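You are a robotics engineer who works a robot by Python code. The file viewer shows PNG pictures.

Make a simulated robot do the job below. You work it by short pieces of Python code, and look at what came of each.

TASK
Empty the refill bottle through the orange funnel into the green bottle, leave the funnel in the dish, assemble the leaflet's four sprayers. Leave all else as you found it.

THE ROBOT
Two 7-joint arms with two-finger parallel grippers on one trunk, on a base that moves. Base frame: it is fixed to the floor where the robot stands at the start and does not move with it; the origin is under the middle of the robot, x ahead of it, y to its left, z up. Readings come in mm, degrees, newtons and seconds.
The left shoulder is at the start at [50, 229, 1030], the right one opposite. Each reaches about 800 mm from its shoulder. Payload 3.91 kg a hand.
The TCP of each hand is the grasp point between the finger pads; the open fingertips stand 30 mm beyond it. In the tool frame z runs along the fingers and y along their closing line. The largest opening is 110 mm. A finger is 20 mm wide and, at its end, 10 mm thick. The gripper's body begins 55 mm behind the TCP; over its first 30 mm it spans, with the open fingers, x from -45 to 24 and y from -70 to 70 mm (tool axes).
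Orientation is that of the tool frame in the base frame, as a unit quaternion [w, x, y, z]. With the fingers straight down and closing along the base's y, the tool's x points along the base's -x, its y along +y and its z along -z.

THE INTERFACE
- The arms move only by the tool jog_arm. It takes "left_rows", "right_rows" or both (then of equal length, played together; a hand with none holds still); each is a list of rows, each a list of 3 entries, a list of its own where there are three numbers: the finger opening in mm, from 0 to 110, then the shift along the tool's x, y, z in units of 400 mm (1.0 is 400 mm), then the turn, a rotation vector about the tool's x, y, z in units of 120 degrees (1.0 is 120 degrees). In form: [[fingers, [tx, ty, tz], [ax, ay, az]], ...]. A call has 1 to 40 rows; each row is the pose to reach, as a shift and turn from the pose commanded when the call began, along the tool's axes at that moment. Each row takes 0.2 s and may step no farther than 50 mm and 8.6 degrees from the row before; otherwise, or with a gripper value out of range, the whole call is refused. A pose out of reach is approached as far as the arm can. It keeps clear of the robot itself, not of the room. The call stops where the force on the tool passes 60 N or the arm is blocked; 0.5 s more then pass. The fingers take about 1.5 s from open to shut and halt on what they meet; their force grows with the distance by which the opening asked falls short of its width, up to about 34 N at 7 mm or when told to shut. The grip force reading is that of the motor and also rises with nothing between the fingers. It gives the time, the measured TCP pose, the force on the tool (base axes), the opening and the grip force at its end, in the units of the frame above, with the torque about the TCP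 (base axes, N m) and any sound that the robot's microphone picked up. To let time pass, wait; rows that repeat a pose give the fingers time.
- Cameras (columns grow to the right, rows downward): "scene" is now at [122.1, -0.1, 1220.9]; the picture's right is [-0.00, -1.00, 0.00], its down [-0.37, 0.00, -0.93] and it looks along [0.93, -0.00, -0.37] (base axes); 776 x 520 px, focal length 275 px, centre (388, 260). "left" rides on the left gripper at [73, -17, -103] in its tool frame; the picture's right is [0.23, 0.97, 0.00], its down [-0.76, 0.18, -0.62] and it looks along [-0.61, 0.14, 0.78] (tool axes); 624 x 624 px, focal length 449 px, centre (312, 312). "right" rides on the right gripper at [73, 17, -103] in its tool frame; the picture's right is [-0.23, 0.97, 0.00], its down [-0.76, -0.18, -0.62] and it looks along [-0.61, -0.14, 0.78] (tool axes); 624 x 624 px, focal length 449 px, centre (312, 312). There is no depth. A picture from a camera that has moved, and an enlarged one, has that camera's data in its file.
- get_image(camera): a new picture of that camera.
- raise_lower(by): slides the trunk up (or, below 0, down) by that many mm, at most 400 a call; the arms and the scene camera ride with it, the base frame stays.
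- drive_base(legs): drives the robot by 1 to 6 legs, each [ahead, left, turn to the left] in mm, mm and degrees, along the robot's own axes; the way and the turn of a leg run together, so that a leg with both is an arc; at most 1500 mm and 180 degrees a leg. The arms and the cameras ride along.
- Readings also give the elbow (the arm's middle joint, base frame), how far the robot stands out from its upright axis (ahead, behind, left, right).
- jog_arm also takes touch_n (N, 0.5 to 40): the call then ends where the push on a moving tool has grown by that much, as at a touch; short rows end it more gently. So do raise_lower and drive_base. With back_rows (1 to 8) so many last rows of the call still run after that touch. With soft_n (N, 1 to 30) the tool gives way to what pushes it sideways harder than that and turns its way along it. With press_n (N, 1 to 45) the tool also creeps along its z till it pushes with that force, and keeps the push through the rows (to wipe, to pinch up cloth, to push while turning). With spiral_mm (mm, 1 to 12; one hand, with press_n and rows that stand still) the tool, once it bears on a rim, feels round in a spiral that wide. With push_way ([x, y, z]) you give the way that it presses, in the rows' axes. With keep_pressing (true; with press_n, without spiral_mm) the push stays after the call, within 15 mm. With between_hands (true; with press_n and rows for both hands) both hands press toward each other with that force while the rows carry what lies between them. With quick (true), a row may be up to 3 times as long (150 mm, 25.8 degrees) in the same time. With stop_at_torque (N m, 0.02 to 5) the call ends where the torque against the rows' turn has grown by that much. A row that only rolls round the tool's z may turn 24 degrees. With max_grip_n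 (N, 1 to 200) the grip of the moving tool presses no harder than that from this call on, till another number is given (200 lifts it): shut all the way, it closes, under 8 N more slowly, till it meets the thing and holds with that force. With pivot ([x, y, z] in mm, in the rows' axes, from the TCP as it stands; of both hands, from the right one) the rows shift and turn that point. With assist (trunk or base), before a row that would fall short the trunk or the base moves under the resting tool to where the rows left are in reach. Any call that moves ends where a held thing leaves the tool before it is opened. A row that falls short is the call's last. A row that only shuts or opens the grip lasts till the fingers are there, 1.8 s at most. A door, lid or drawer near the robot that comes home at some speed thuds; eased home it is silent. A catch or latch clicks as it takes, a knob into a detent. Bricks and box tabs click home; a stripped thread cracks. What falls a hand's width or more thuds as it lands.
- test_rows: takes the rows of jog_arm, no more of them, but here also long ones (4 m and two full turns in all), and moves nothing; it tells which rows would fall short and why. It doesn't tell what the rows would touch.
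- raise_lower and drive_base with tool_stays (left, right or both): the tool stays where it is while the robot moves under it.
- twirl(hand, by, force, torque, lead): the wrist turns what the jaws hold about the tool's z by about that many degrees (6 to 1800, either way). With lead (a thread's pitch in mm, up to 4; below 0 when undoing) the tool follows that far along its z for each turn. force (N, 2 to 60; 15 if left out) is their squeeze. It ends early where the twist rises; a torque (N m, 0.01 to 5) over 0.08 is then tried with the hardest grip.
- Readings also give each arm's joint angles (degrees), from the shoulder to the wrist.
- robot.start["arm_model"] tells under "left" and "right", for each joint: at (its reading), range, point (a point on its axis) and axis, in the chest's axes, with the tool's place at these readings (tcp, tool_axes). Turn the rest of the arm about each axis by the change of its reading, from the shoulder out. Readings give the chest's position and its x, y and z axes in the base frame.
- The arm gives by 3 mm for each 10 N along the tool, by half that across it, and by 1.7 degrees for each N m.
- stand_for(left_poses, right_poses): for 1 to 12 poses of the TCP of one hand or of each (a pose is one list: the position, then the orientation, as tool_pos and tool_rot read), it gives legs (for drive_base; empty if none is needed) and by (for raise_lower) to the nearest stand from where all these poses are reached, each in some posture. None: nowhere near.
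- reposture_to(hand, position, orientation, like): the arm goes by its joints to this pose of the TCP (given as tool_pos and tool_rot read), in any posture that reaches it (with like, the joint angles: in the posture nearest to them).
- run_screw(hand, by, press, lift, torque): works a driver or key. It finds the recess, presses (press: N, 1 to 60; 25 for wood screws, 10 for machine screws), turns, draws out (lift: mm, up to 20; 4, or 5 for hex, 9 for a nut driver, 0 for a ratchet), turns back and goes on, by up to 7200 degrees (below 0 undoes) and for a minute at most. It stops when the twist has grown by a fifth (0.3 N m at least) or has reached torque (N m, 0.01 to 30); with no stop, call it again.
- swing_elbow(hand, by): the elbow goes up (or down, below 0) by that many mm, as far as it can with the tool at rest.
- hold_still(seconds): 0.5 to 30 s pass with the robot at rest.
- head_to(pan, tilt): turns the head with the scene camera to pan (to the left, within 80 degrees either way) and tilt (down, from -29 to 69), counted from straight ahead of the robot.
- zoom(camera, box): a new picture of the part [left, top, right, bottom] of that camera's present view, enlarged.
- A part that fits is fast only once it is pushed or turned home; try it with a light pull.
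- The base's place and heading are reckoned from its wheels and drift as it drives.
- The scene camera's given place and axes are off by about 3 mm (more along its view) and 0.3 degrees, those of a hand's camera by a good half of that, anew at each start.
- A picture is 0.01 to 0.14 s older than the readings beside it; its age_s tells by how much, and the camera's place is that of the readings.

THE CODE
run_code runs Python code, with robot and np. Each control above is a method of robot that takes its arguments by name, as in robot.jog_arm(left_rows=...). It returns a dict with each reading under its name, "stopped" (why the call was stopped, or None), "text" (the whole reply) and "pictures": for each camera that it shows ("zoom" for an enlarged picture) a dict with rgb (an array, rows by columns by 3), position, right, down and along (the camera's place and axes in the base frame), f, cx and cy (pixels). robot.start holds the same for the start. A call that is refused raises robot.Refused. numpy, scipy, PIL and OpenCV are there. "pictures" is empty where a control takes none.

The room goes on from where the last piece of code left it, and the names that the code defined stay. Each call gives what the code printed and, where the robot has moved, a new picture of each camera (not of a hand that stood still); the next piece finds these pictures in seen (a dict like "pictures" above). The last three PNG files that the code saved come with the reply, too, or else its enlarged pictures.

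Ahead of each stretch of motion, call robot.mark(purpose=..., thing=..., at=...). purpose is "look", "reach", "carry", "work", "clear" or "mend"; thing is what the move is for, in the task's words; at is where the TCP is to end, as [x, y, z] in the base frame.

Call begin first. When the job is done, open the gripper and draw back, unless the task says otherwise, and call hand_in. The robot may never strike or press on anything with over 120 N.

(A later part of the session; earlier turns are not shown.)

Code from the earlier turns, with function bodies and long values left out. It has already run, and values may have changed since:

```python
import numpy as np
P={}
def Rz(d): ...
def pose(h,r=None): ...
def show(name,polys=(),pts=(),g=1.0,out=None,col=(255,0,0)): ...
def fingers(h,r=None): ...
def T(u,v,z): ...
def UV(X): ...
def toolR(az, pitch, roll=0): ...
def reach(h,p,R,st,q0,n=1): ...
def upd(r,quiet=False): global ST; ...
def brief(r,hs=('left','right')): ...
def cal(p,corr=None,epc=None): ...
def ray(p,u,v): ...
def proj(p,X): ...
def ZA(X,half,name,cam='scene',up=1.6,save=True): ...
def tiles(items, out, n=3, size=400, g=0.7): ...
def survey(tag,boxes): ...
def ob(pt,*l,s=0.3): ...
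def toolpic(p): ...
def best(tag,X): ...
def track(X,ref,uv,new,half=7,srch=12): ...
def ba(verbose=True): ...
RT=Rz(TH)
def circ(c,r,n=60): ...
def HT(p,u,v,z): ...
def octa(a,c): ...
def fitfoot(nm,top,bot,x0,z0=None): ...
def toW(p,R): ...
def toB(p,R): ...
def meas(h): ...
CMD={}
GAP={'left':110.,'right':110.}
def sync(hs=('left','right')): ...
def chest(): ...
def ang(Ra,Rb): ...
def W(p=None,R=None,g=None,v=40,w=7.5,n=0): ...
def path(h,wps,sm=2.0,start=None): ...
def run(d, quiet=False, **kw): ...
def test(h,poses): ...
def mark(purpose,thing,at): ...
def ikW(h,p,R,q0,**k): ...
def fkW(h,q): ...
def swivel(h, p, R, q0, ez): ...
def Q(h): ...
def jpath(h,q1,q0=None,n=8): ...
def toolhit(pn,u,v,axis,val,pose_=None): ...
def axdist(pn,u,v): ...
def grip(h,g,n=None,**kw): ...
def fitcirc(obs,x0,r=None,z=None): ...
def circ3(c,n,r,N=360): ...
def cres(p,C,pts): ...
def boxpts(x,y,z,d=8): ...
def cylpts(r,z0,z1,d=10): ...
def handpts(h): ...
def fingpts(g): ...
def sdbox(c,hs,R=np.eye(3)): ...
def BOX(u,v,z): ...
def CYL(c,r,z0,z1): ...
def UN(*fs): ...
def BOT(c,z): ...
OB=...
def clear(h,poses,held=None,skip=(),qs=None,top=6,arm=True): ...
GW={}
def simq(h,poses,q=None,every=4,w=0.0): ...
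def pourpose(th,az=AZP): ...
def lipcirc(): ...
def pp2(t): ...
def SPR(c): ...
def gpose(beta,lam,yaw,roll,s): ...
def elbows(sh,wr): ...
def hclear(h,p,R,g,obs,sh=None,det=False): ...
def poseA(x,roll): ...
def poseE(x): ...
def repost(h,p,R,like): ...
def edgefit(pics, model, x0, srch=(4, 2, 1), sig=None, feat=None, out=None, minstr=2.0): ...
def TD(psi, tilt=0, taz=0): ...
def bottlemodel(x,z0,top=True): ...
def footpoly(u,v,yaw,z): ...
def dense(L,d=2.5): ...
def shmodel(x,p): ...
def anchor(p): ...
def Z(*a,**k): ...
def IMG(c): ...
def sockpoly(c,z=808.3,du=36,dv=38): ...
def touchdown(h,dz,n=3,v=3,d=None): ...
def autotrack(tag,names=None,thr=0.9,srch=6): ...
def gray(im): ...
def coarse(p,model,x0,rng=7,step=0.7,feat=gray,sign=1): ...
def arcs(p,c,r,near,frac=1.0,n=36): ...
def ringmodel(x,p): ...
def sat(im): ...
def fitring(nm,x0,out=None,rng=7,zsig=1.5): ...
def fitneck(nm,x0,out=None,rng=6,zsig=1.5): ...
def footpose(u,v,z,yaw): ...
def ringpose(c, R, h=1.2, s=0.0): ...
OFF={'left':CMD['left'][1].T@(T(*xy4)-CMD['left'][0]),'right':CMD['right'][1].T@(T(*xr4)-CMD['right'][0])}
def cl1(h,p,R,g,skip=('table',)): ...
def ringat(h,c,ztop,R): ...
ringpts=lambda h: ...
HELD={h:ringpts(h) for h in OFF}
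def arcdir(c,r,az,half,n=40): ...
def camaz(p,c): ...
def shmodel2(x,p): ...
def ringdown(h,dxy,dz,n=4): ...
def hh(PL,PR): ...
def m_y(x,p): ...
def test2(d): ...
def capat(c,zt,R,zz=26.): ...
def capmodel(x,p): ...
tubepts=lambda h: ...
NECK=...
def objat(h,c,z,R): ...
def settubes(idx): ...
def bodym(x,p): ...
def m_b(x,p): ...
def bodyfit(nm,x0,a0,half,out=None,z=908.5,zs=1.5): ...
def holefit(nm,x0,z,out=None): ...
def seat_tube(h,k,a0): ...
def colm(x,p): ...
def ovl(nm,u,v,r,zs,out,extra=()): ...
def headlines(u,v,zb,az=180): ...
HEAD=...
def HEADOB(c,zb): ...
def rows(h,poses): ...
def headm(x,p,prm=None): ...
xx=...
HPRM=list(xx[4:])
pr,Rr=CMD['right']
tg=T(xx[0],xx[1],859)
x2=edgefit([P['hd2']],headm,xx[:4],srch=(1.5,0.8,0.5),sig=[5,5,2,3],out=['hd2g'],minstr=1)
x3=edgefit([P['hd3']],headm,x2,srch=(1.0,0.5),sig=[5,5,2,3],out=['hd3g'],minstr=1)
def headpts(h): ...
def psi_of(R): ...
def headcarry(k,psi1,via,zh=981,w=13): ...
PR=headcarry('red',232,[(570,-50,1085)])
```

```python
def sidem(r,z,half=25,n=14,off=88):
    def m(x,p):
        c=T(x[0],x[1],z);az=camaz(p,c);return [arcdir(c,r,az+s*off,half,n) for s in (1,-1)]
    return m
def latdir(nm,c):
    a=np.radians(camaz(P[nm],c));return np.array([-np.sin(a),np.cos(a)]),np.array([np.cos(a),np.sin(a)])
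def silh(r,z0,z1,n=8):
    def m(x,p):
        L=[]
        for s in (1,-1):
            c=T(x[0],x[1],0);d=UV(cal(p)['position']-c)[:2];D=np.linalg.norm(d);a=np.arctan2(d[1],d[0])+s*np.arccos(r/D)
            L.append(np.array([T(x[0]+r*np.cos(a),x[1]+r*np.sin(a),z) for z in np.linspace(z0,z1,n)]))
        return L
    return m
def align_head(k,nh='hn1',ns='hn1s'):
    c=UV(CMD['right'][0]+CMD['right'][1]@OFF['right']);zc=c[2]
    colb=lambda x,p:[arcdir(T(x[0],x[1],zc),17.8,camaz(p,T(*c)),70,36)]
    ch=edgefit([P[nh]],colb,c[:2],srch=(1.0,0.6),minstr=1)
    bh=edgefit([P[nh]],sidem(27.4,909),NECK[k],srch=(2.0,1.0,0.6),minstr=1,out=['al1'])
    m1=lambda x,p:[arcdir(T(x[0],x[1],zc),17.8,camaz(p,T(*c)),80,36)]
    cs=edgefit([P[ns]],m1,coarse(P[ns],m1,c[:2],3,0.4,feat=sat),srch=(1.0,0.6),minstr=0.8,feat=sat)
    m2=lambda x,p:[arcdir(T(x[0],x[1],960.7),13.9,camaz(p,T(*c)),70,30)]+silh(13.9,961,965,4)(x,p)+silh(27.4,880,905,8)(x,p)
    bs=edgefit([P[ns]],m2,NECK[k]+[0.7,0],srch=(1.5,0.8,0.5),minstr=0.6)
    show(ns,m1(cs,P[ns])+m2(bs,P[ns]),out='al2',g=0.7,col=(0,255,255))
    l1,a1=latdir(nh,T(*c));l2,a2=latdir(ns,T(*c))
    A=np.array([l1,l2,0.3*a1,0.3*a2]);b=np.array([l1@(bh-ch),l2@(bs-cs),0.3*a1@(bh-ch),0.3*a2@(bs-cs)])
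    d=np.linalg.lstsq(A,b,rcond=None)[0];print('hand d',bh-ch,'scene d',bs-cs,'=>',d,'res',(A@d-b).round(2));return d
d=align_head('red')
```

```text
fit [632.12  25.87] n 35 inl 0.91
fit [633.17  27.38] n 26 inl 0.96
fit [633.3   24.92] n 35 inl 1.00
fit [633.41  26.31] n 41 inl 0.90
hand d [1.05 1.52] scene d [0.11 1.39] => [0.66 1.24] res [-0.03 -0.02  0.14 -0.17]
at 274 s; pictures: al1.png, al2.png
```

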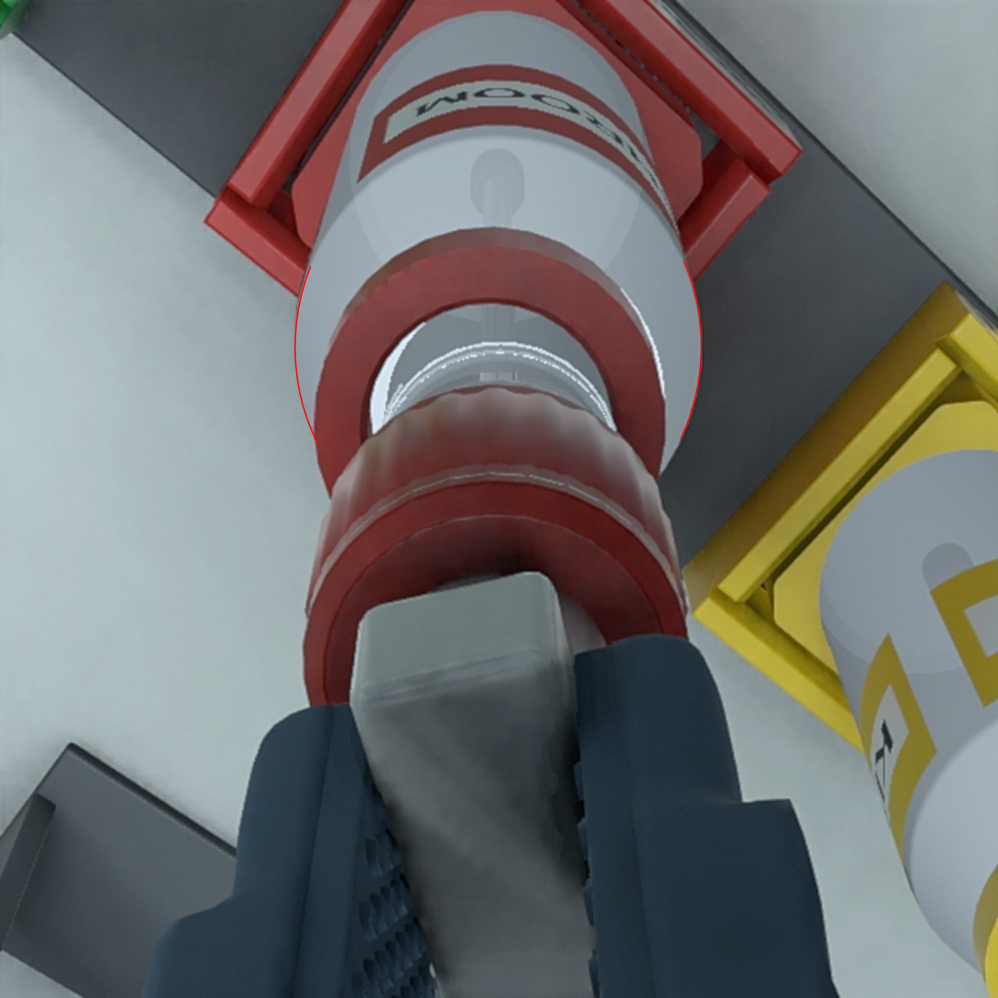

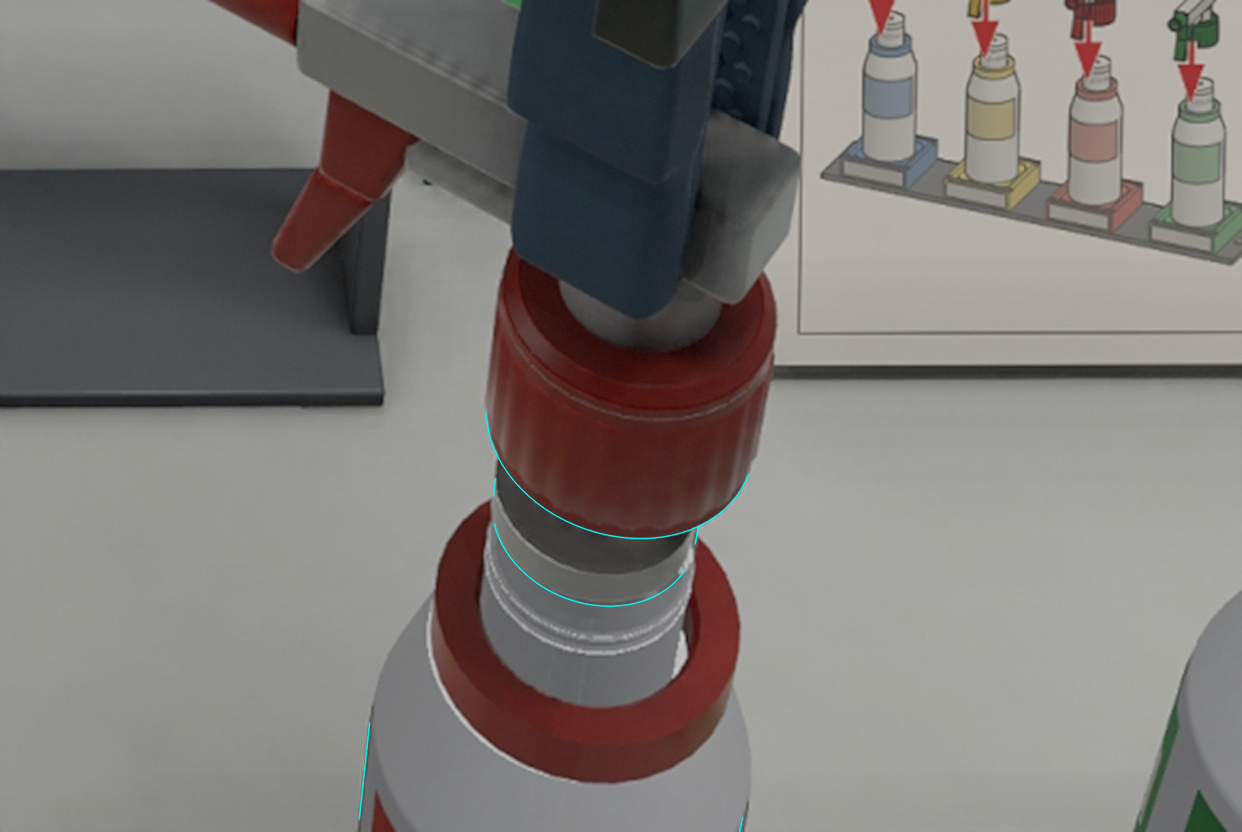

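```python
pr,Rr=CMD['right'];dd=T(d[0],d[1],0)
PR=path('right',[W(pr+dd+[0,0,-8],v=4),W(pr+dd+[0,0,-40],v=3.5)],sm=1)
mark('carry','red head',pr+dd+[0,0,-30])
r=run({'right':PR},touch_n=4)
print('collar',UV(CMD['right'][0]+CMD['right'][1]@OFF['right']))
print(r['text'])
ZA(T(*NECK['red'],950),45,'hn2','right');ZA(T(*NECK['red'],965),45,'hn2s','scene')
```

```text
right world [ 633.    27.4 1021.8] err [0.4 0.2 5.2] ang 0.2
t 276.8 stopped stopped in row 12 (right hand): the force on the tool changed by as much as was asked; the commanded pose now lies on the row's line, as far along as the tool got ["right joints allow a turn about the tool's z of: [330.0, -10.0]", "stopped in row 12 (right hand): the force on the tool changed by as much as was asked; the commanded pose now lies on the row's line, as far along as the tool got"] chest [191.2, 136.3, 1212.4]
  right uvz [ 630.8   27.3 1022.1] F [0.  0.3 1. ] M [-0.   -0.01  0.  ] gap 15.0 grip 21.9 q [86, 31, -85, 105, -92, 94, -158] elb [ 531. -256. 1197.]
collar [633.09  27.06 946.12]
time_s: 276.8
left_tool_pos: [578.0, 556.3, 1051.2]
left_tool_rot: [0.006, 0.995, -0.073, 0.07]
left_contact_force: [-0.2, -0.9, 0.1]
left_torque: [-0.01, -0.02, -0.01]
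left_finger_gap: 40.4
left_grip_force: 0.0
left_joint angles: [105.4, 76.0, -102.3, 108.6, -88.1, 83.6, 17.5]
left_elbow: [272.7, 673.6, 1230.0]
right_tool_pos: [623.8, 97.9, 1022.1]
right_tool_rot: [-0.002, -0.488, 0.873, -0.001]
right_contact_force: [0.0, 0.3, 1.0]
right_torque: [0.0, -0.01, 0.0]
right_finger_gap: 15.0
right_grip_force: 21.9
right_joint angles: [86.4, 30.7, -85.4, 105.3, -92.2, 93.7, -157.6]
right_elbow: [556.6, -194.7, 1196.9]
right joints allow a turn about the tool's z of: [330.0, -10.0]
trunk travel left (down, up): [-431.0, 72.0]
robot x, y, heading: [193.2, 136.4, 6.5]
stands out: [516.0, 295.0, 588.0, 428.0]
chest position: [191.2, 136.3, 1212.4]
chest axes: [[0.9937, 0.1125, 0.0001], [-0.1125, 0.9937, 0.0], [-0.0001, 0.0, 1.0]]
head pan, tilt: [0.0, 33.9]
stopped in row 12 (right hand): the force on the tool changed by as much as was asked; the commanded pose now lies on the row's line, as far along as the tool got
at 277 s; pictures: scene, right, hn2.png, hn2s.png
```

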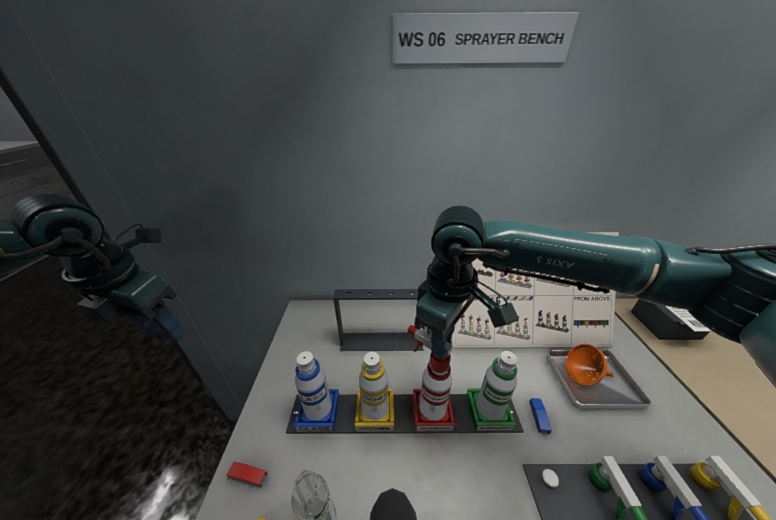

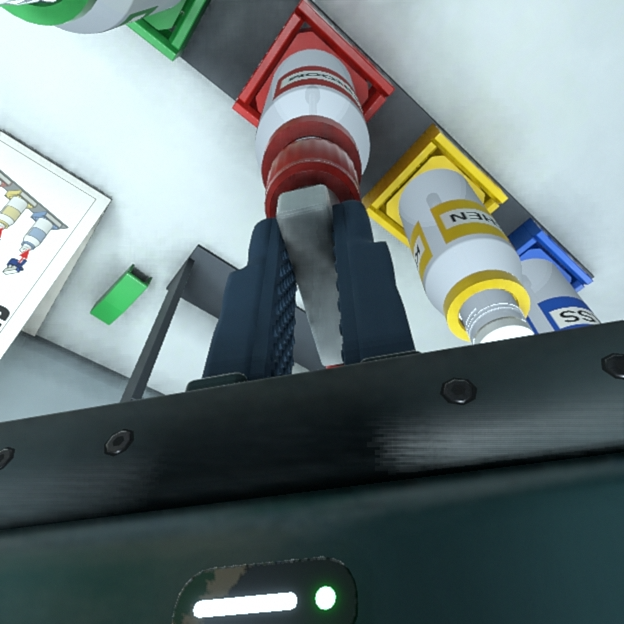

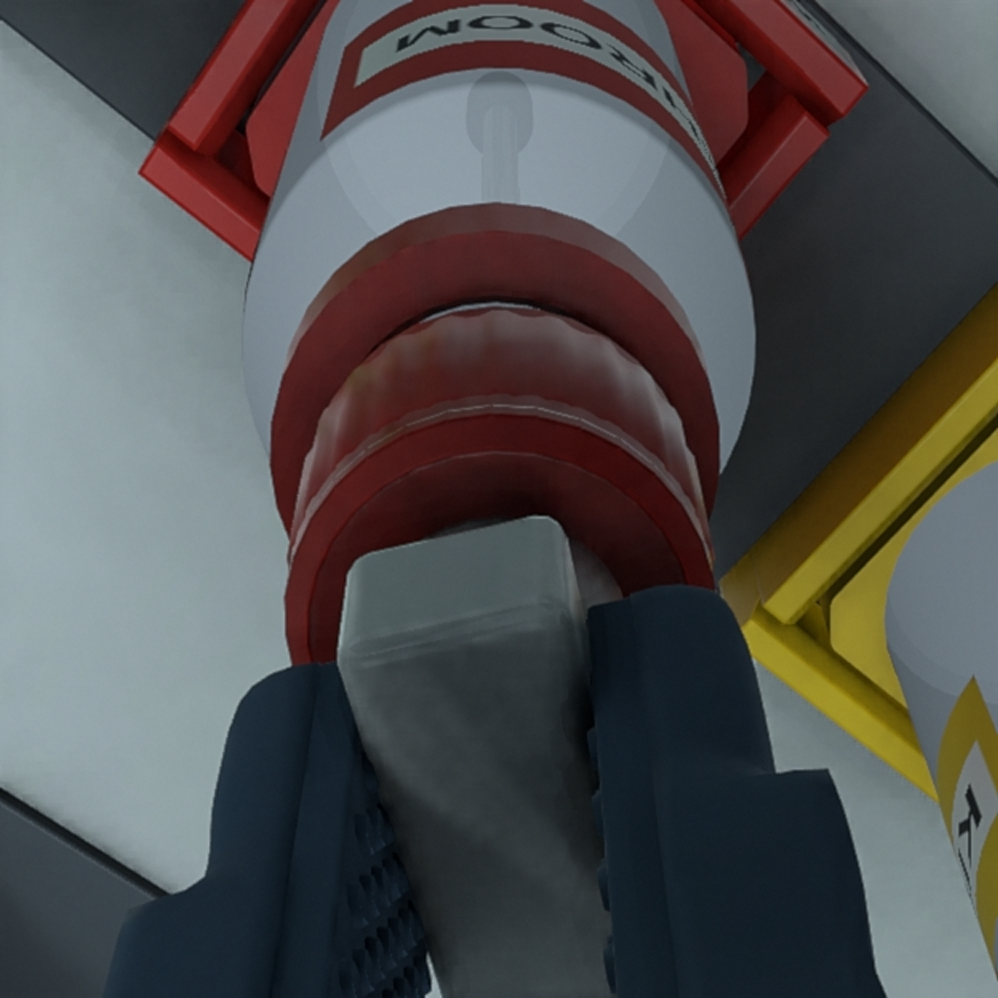

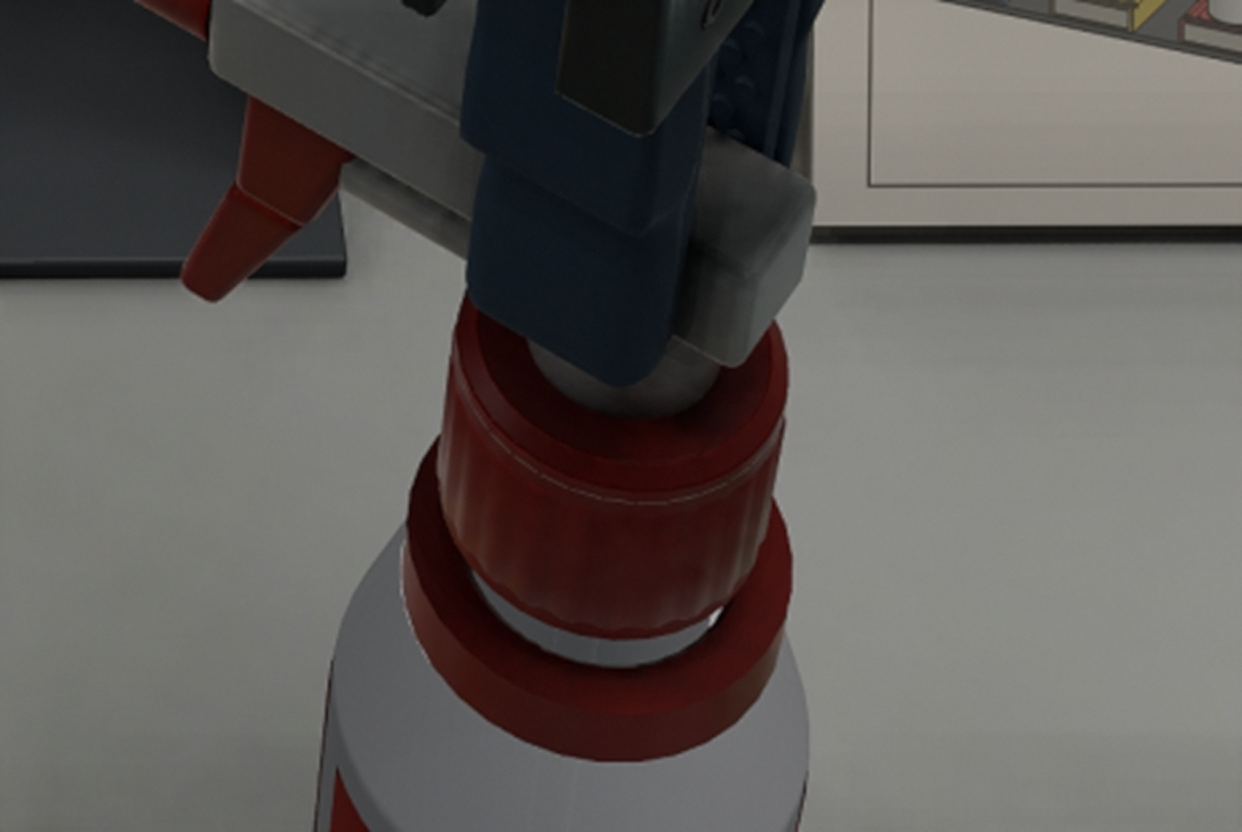

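```python
TL=[]
def turn(deg,step=12,press=5,tq=0.15,h='right',ease=True,**kw):
    n=int(np.ceil(abs(deg)/step));a=np.linspace(0,deg,n+1)[1:]
    if ease and n>3: a=np.r_[a[0]*0.5,a-a[0]*0.5,deg][:]
    rws=[[0.,[0,0,0],[0,0,float(x/120)]] for x in a]
    R0=meas(h)[1]
    k=dict(stop_at_torque=tq,**kw)
    if press: k['press_n']=press
    r=robot.jog_arm(**{h+'_rows':rws},**k);upd(r,True);CMD[h]=meas(h)
    c=UV(CMD[h][0]+CMD[h][1]@OFF[h]);print('psi %.1f nozzle az %.1f collar'%(psi_of(CMD[h][1]),(psi_of(CMD[h][1])+360)%360-180),c.round(2));brief(r,[h])
    print([l for l in r['text'].split('\n')[20:] if not l.startswith(('trunk','robot x','stands','chest','head pan'))])
    TL.append((psi_of(CMD[h][1]),c[2]));return r
mark('work','red head',CMD['right'][0]-[0,0,2])
r=turn(160,12,5,0.15)
ZA(T(*NECK['red'],965),45,'hn3s','scene')
```

```text
psi 71.9 nozzle az -108.1 collar [631.57  25.83 944.91]
t 280.5 stopped None ["right joints allow a turn about the tool's z of: [170.0, -170.0]"] chest [191.0, 136.2, 1212.4]
  right uvz [ 630.1   26.8 1020.8] F [ 0.4 -2.1  3.7] M [-0.27 -0.02  0.08] gap 15.0 grip 21.8 q [83, 30, -82, 105, -94, 97, 2] elb [ 532. -254. 1180.]
[]
at 280 s; pictures: scene, right, hn3s.png
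```

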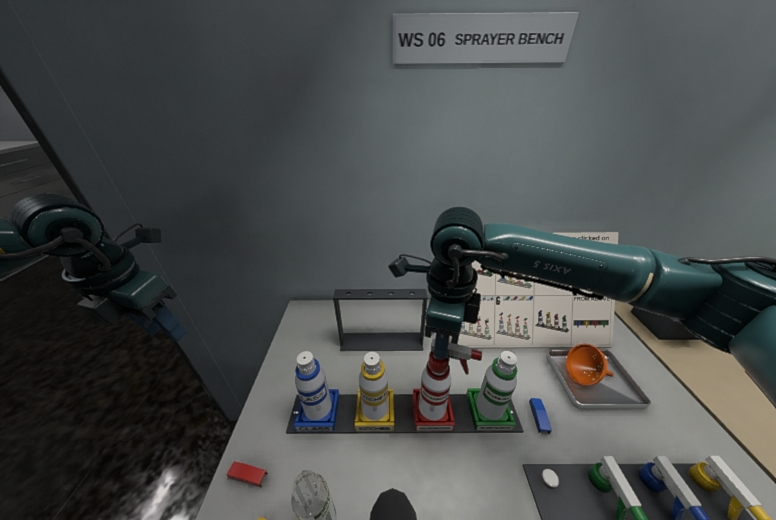

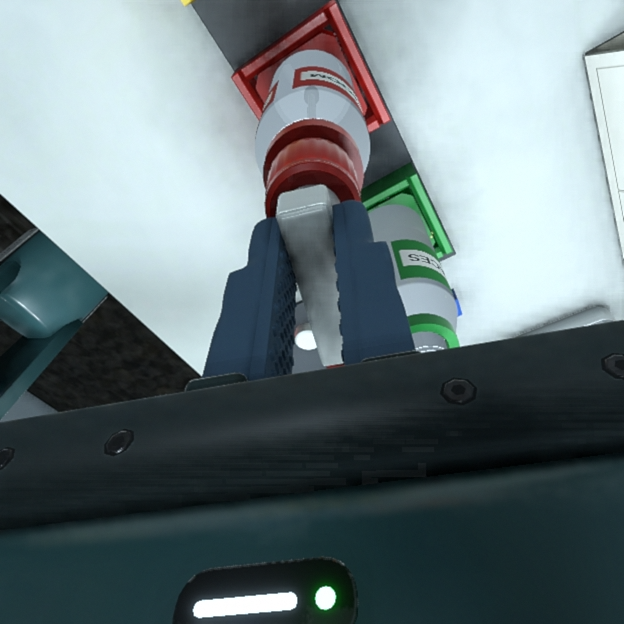

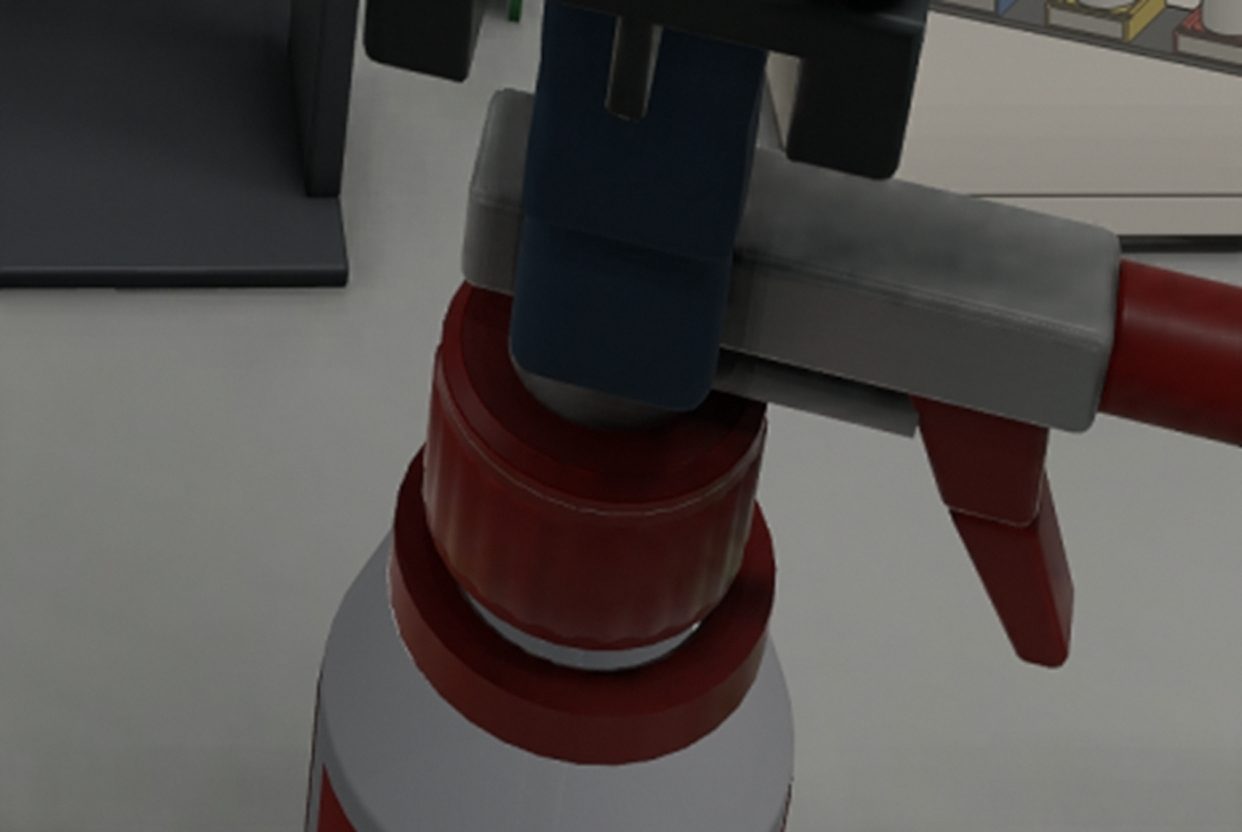

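```python
r=turn(162,12,5,0.15)
ZA(T(*NECK['red'],965),45,'hn4s','scene')
```

```text
psi -89.8 nozzle az 90.2 collar [631.67  28.9  942.67]
t 284.1 stopped None ["right joints allow a turn about the tool's z of: [10.0, -330.0]"] chest [191.0, 136.3, 1212.4]
  right uvz [ 630.1   28.2 1018.1] F [-1.  -0.6  3.7] M [-0.08  0.02  0.  ] gap 15.0 grip 21.5 q [78, 30, -76, 105, -98, 101, 163] elb [ 531. -250. 1156.]
[]
at 284 s; pictures: scene, right, hn4s.png
```

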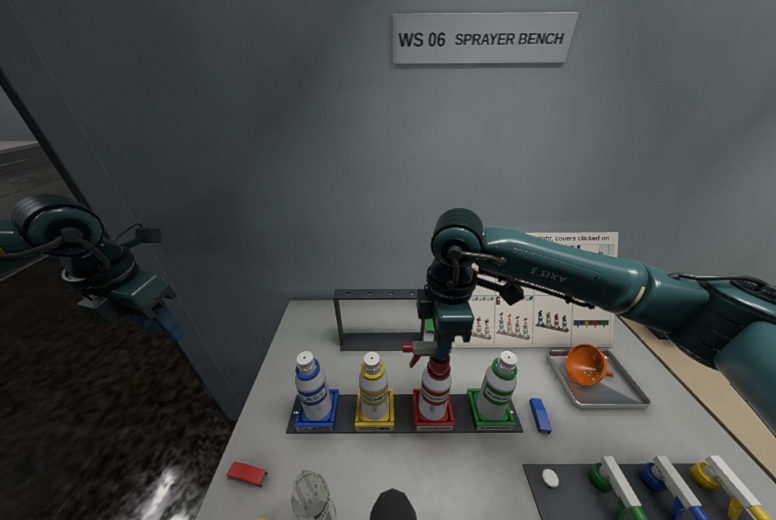

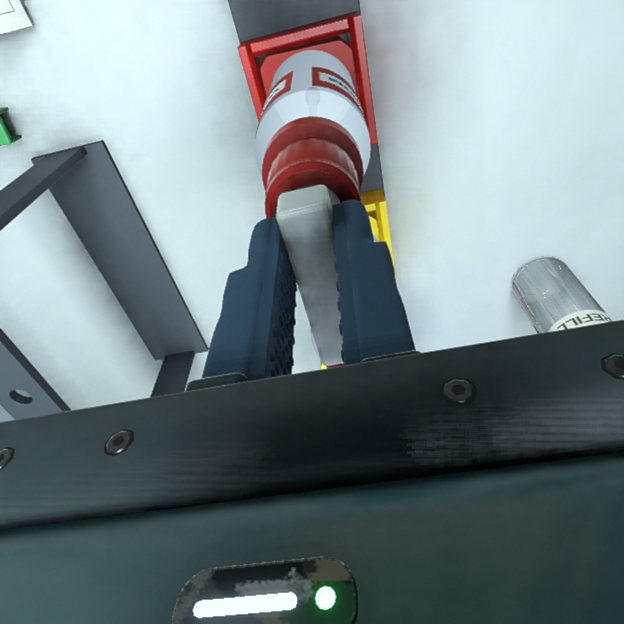

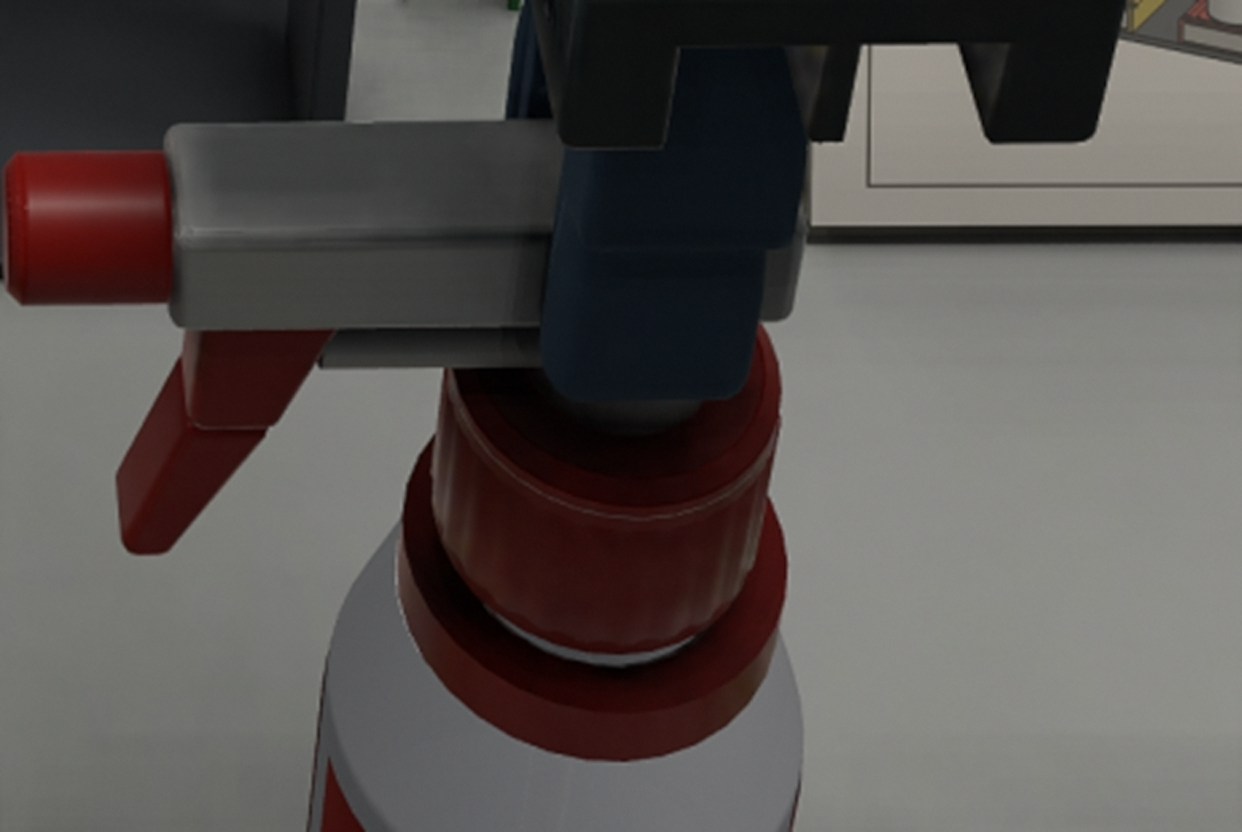

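```python
def regrip(back=180,h='right',g=30,up=17,n=26,dz=0.):
    k=int(np.ceil(back/23));an=np.linspace(0,-back,k+1)[1:]
    rws=[[g,[0,0,0],[0,0,0]],[g,[0,0,-up*0.55/400],[0,0,0]],[g,[0,0,-up/400],[0,0,0]]]+[[g,[0,0,-up/400],[0,0,float(a/120)]] for a in an]
    rws+=[[g,[0,0,-(up-(up+dz)*f)/400],[0,0,-back/120]] for f in (0.0,0.35,0.7,1.0)]
    r=robot.jog_arm(**{h+'_rows':rws});upd(r,True);CMD[h]=meas(h);GAP[h]=g;brief(r,[h])
    if r['stopped'] or abs(r[h+'_contact_force'][2])>4: return r
    r=robot.jog_arm(**{h+'_rows':[[0,[0,0,0],[0,0,0]]]},max_grip_n=n);upd(r,True);CMD[h]=meas(h);GAP[h]=0;brief(r,[h]);return r
mark('work','red head',CMD['right'][0])
r=regrip(dz=-0.8)
print(r['right_finger_gap'],UV(CMD['right'][0]))
ZA(T(*NECK['red'],965),45,'hn5s','scene')
if 14<r['right_finger_gap']<16.5:
    r=turn(180,12,5,0.15)
    ZA(T(*NECK['red'],965),45,'hn6s','scene')
```

```text
t 287.7 stopped None ["right joints allow a turn about the tool's z of: [190.0, -150.0]"] chest [191.3, 136.3, 1212.4]
  right uvz [ 630.9   27.7 1018. ] F [-1.   0.4 -0.6] M [ 0.01 -0.01  0.01] gap 30.1 grip 0.1 q [81, 30, -80, 105, -96, 98, -16] elb [ 528. -253. 1172.]
t 288.7 stopped None ["right joints allow a turn about the tool's z of: [190.0, -150.0]"] chest [191.3, 136.3, 1212.4]
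  right uvz [ 630.9   27.6 1017.9] F [0.8 0.  0. ] M [-0.   -0.01 -0.01] gap 19.3 grip 23.1 q [81, 30, -80, 105, -96, 98, -16] elb [ 528. -253. 1172.]
19.3 [ 632.62   27.29 1018.16]
at 289 s; pictures: scene, right, hn5s.png
```

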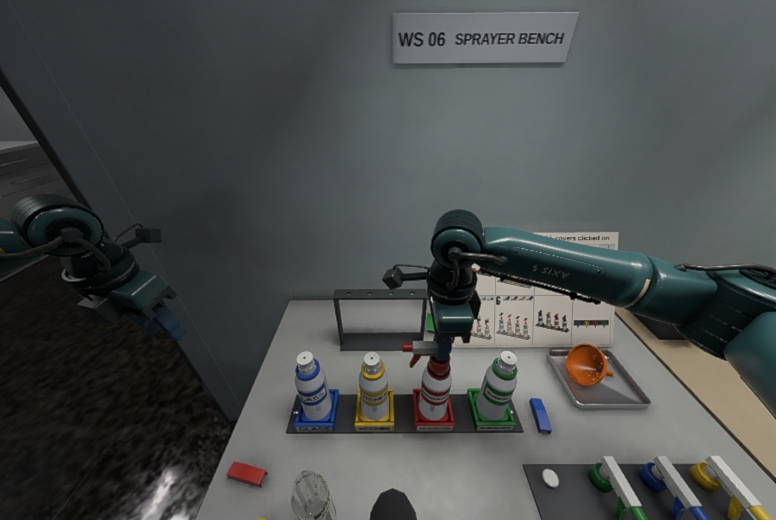

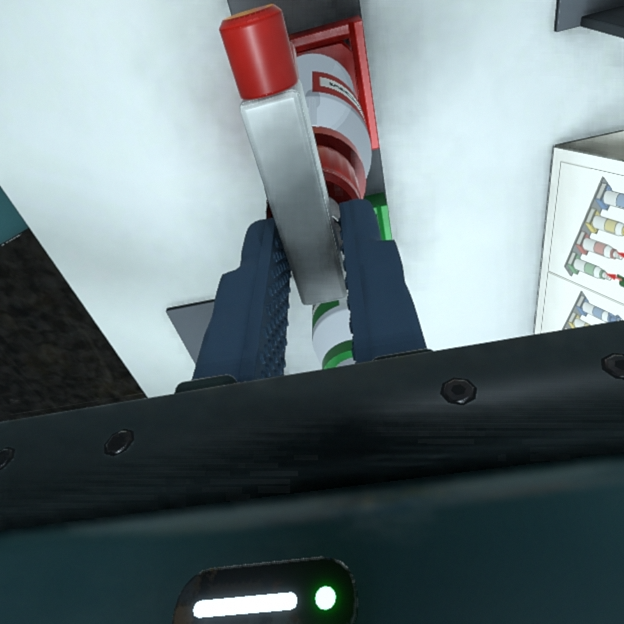

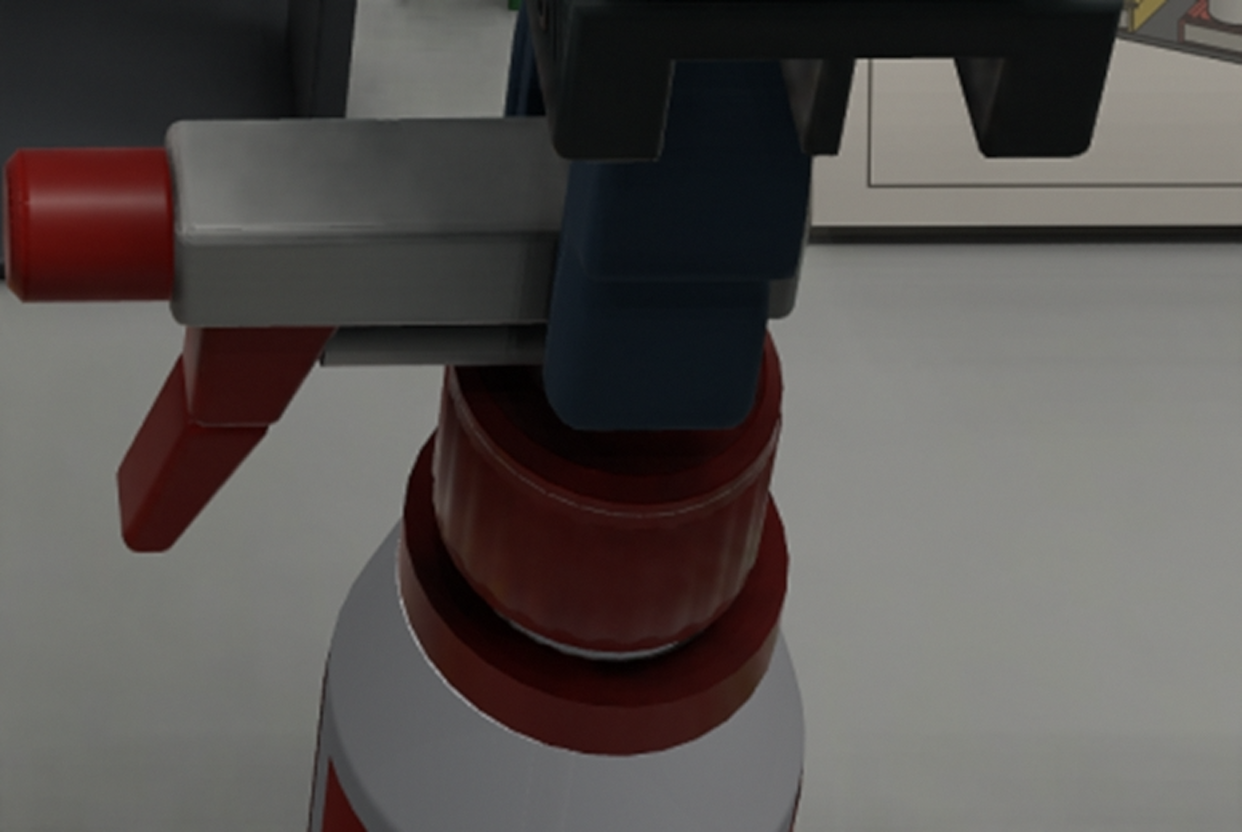

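```python
r=turn(180,12,4,0.15)
ZA(T(*NECK['red'],965),45,'hn6s','scene')
```

```text
psi -90.1 nozzle az 89.9 collar [632.74  27.03 939.47]
t 292.6 stopped None ["right joints allow a turn about the tool's z of: [10.0, -330.0]"] chest [190.9, 136.3, 1212.5]
  right uvz [ 630.9   26.2 1016.3] F [-0.2 -0.7  4.6] M [-0.05  0.03  0.01] gap 19.8 grip 24.4 q [74, 29, -72, 105, -101, 104, 163] elb [ 527. -247. 1140.]
[]
at 293 s; pictures: scene, right, hn6s.png
```

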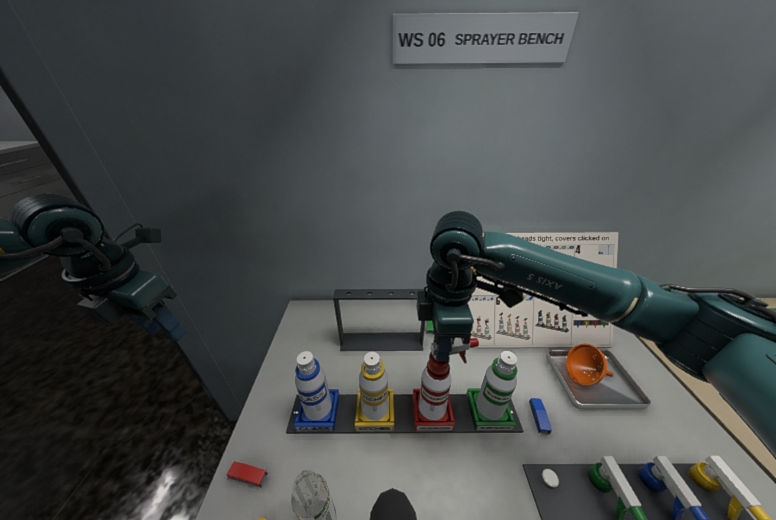

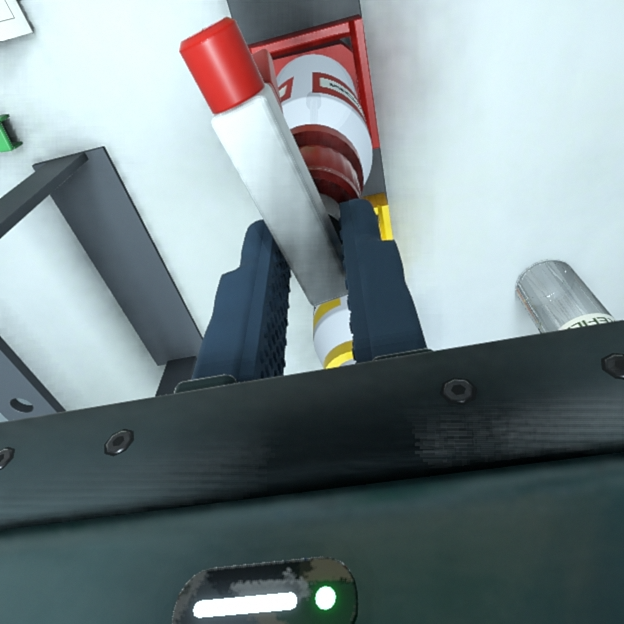

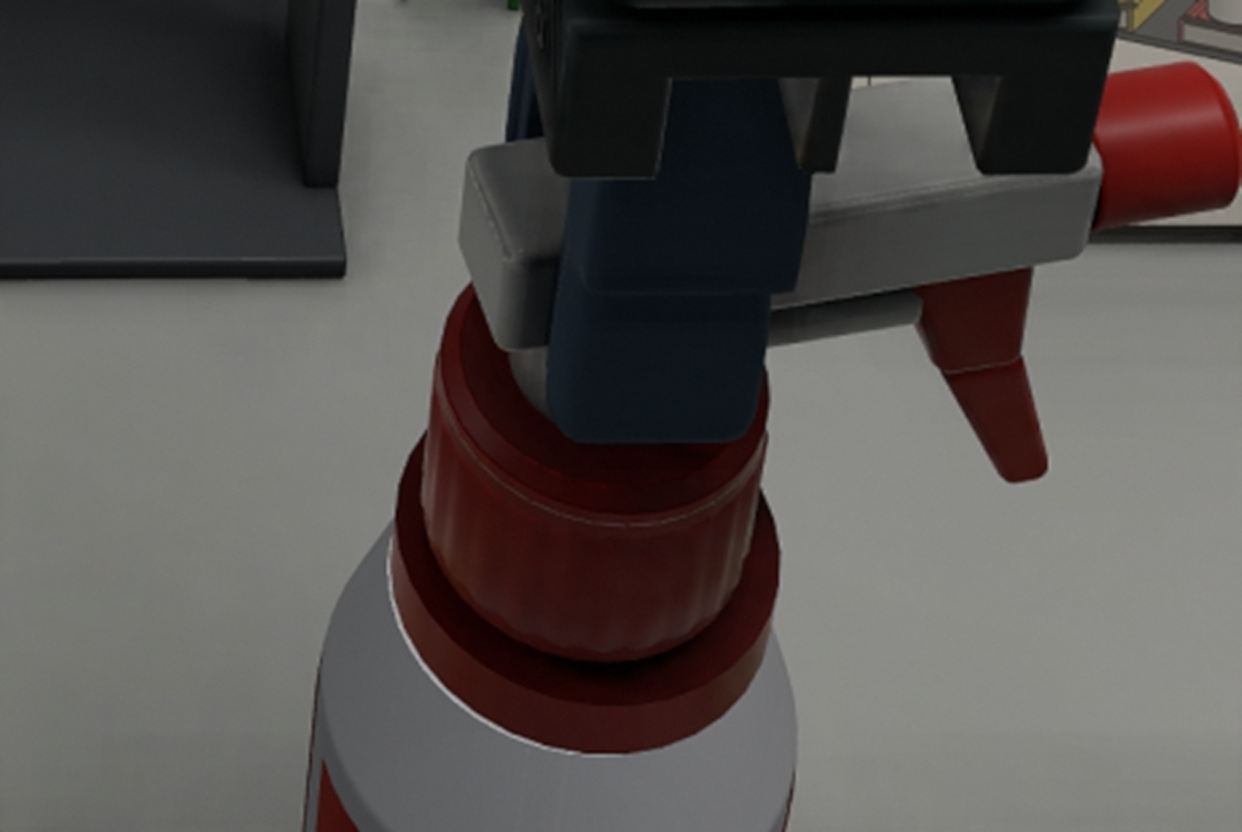

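```python
ZA(T(*(NECK['red']+[5,-20]),995),55,'hn6','right')
def barm(x,p):
    c=T(x[0],x[1],x[2]);A=RT@Rz(x[3]);w,zt,fr,bk,zc=HPRM
    ln=lambda a,b,n=14: (np.array(a,float)+(np.array(b,float)-a)*np.linspace(0,1,n)[:,None])@A.T+c
    return [ln([14,-w+.3,zt-.3],[47,-w+.3,zt-.3]),ln([14,w-.3,zt-.3],[47,w-.3,zt-.3]),ln([fr-.3,-6,zt-.3],[fr-.3,6,zt-.3],6),ln([-bk,-5,zt-.3],[-bk,5,zt-.3],6)]
xb_=edgefit([P['hn6']],barm,[632.5,27,941,-75],srch=(2.5,1.2,0.6),sig=[3,3,3,10],minstr=1)
show('hn6',headlines(xb_[0],xb_[1],xb_[2]-1,xb_[3])[4:]+barm(xb_,None),out='hn6f',g=0.8)
def colfit(nm,k,z0,out=None):
    m=lambda x,p:[arcdir(T(x[0],x[1],x[2]+22.3),17.9,camaz(p,T(*x[:3])),70,36)]+silh(17.7,x[2]+3,x[2]+20,8)(x,p)+[arcdir(T(x[0],x[1],x[3]),21.5,camaz(p,T(*x[:3])),60,30)]
    return m
print(UV(CMD['right'][0]))
```

```text
fit [633.13  29.26 941.35 -79.71] n 36 inl 0.92
[ 632.56   27.16 1015.18]
at 293 s; pictures: hn6.png, hn6f.png
```

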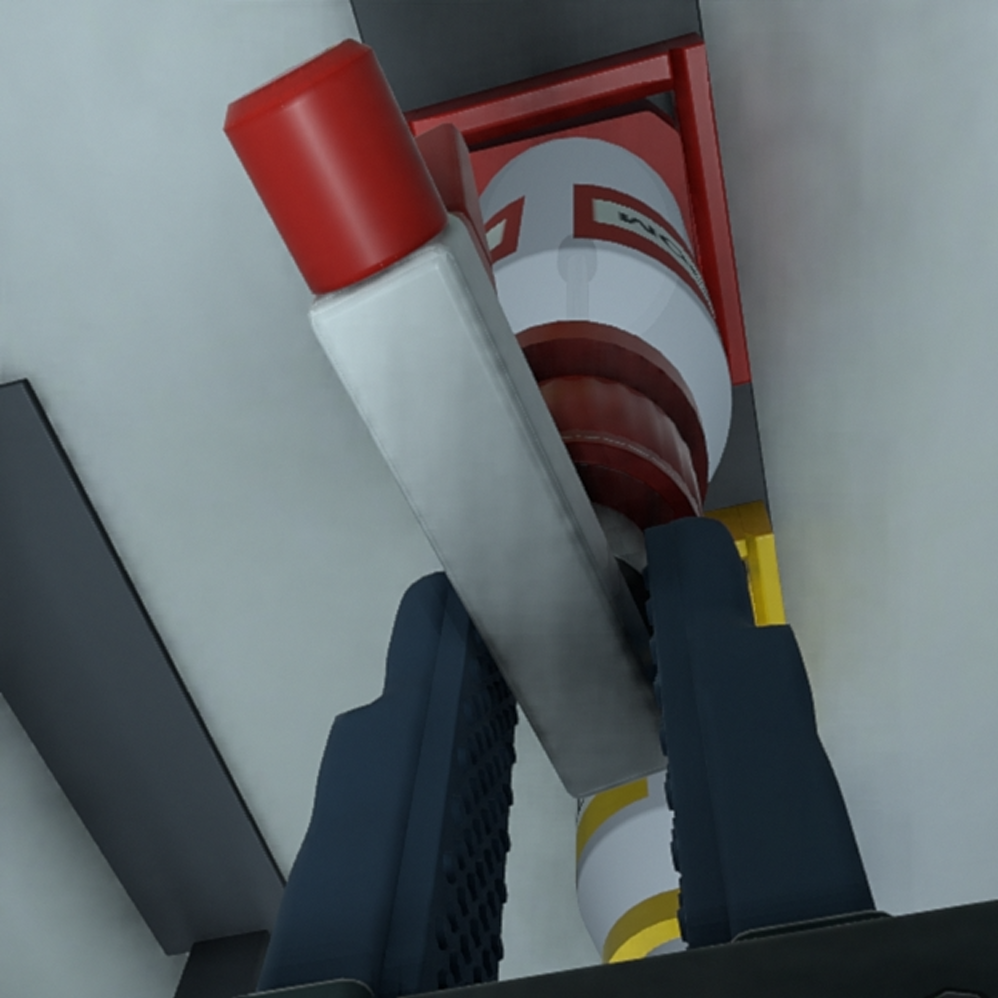

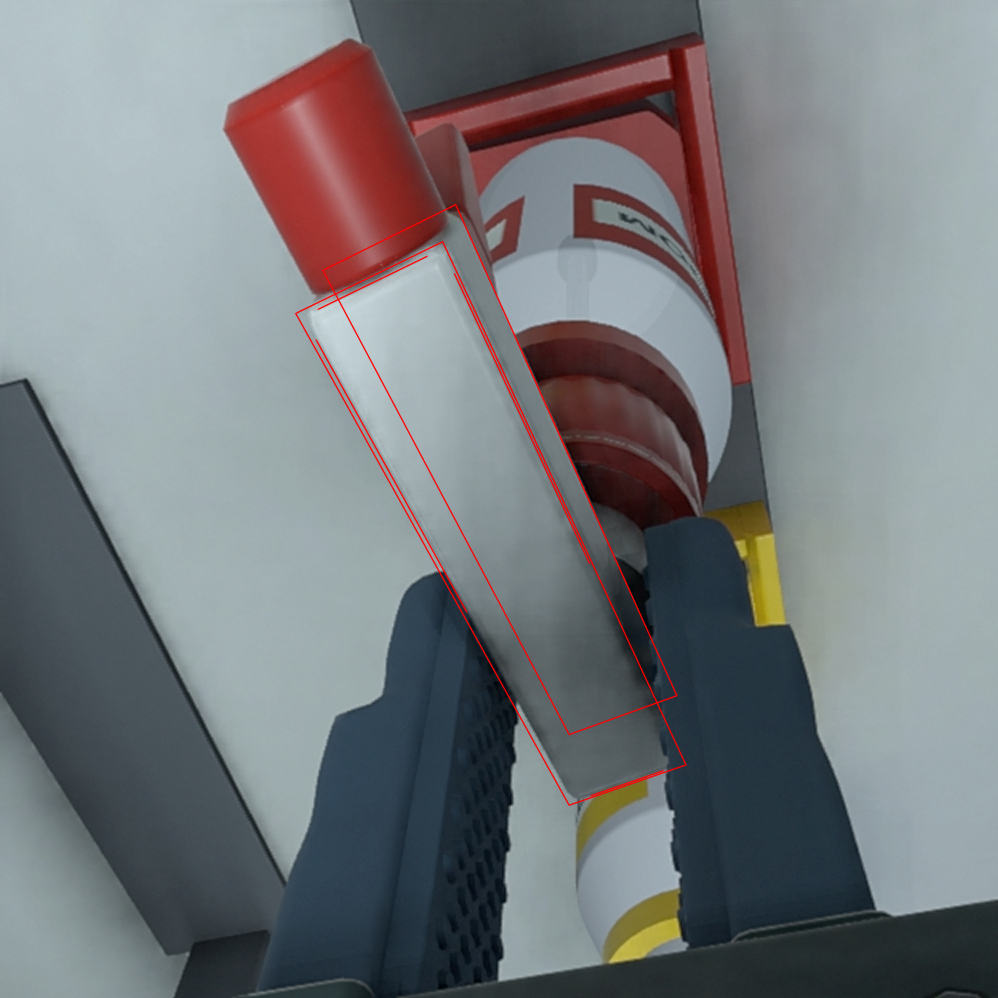

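```python
def reopen(back=180,h='right',g=30,up=17,dz=0.):
    k=int(np.ceil(back/23));an=np.linspace(0,-back,k+1)[1:]
    rws=[[g,[0,0,0],[0,0,0]],[g,[0,0,-up*0.55/400],[0,0,0]],[g,[0,0,-up/400],[0,0,0]]]+[[g,[0,0,-up/400],[0,0,float(a/120)]] for a in an]
    rws+=[[g,[0,0,-(up-(up-dz)*f)/400],[0,0,-back/120]] for f in (0.35,0.7,1.0)]
    r=robot.jog_arm(**{h+'_rows':rws});upd(r,True);CMD[h]=meas(h);GAP[h]=g;brief(r,[h]);return r
mark('work','red head',CMD['right'][0]+[0,0,2.7])
r=reopen(190.5,dz=2.7,up=18)
c=UV(CMD['right'][0]);print(c,psi_of(CMD['right'][1]))
ZA(T(c[0],c[1]-10,980),55,'hn7','right')
x7=edgefit([P['hn7']],headm,[c[0],c[1],941.3,100.5],srch=(2,1.0,0.5),sig=[5,5,2,3],out=['hn7g'],minstr=1)
```

```text
t 296.7 stopped None ["right joints allow a turn about the tool's z of: [200.0, -140.0]"] chest [191.5, 136.0, 1209.4]
  right uvz [ 631.    26.4 1015.9] F [0.2 0.1 0.4] M [ 0.04 -0.02  0.  ] gap 29.5 grip 0.1 q [83, 30, -82, 105, -95, 96, -27] elb [ 531. -253. 1178.]
[ 632.59   26.21 1016.42] 100.63486675136625
fit [632.97  25.78 942.02 101.42] n 37 inl 0.62
at 297 s; pictures: scene, right, hn7.png, hn7g.png
```

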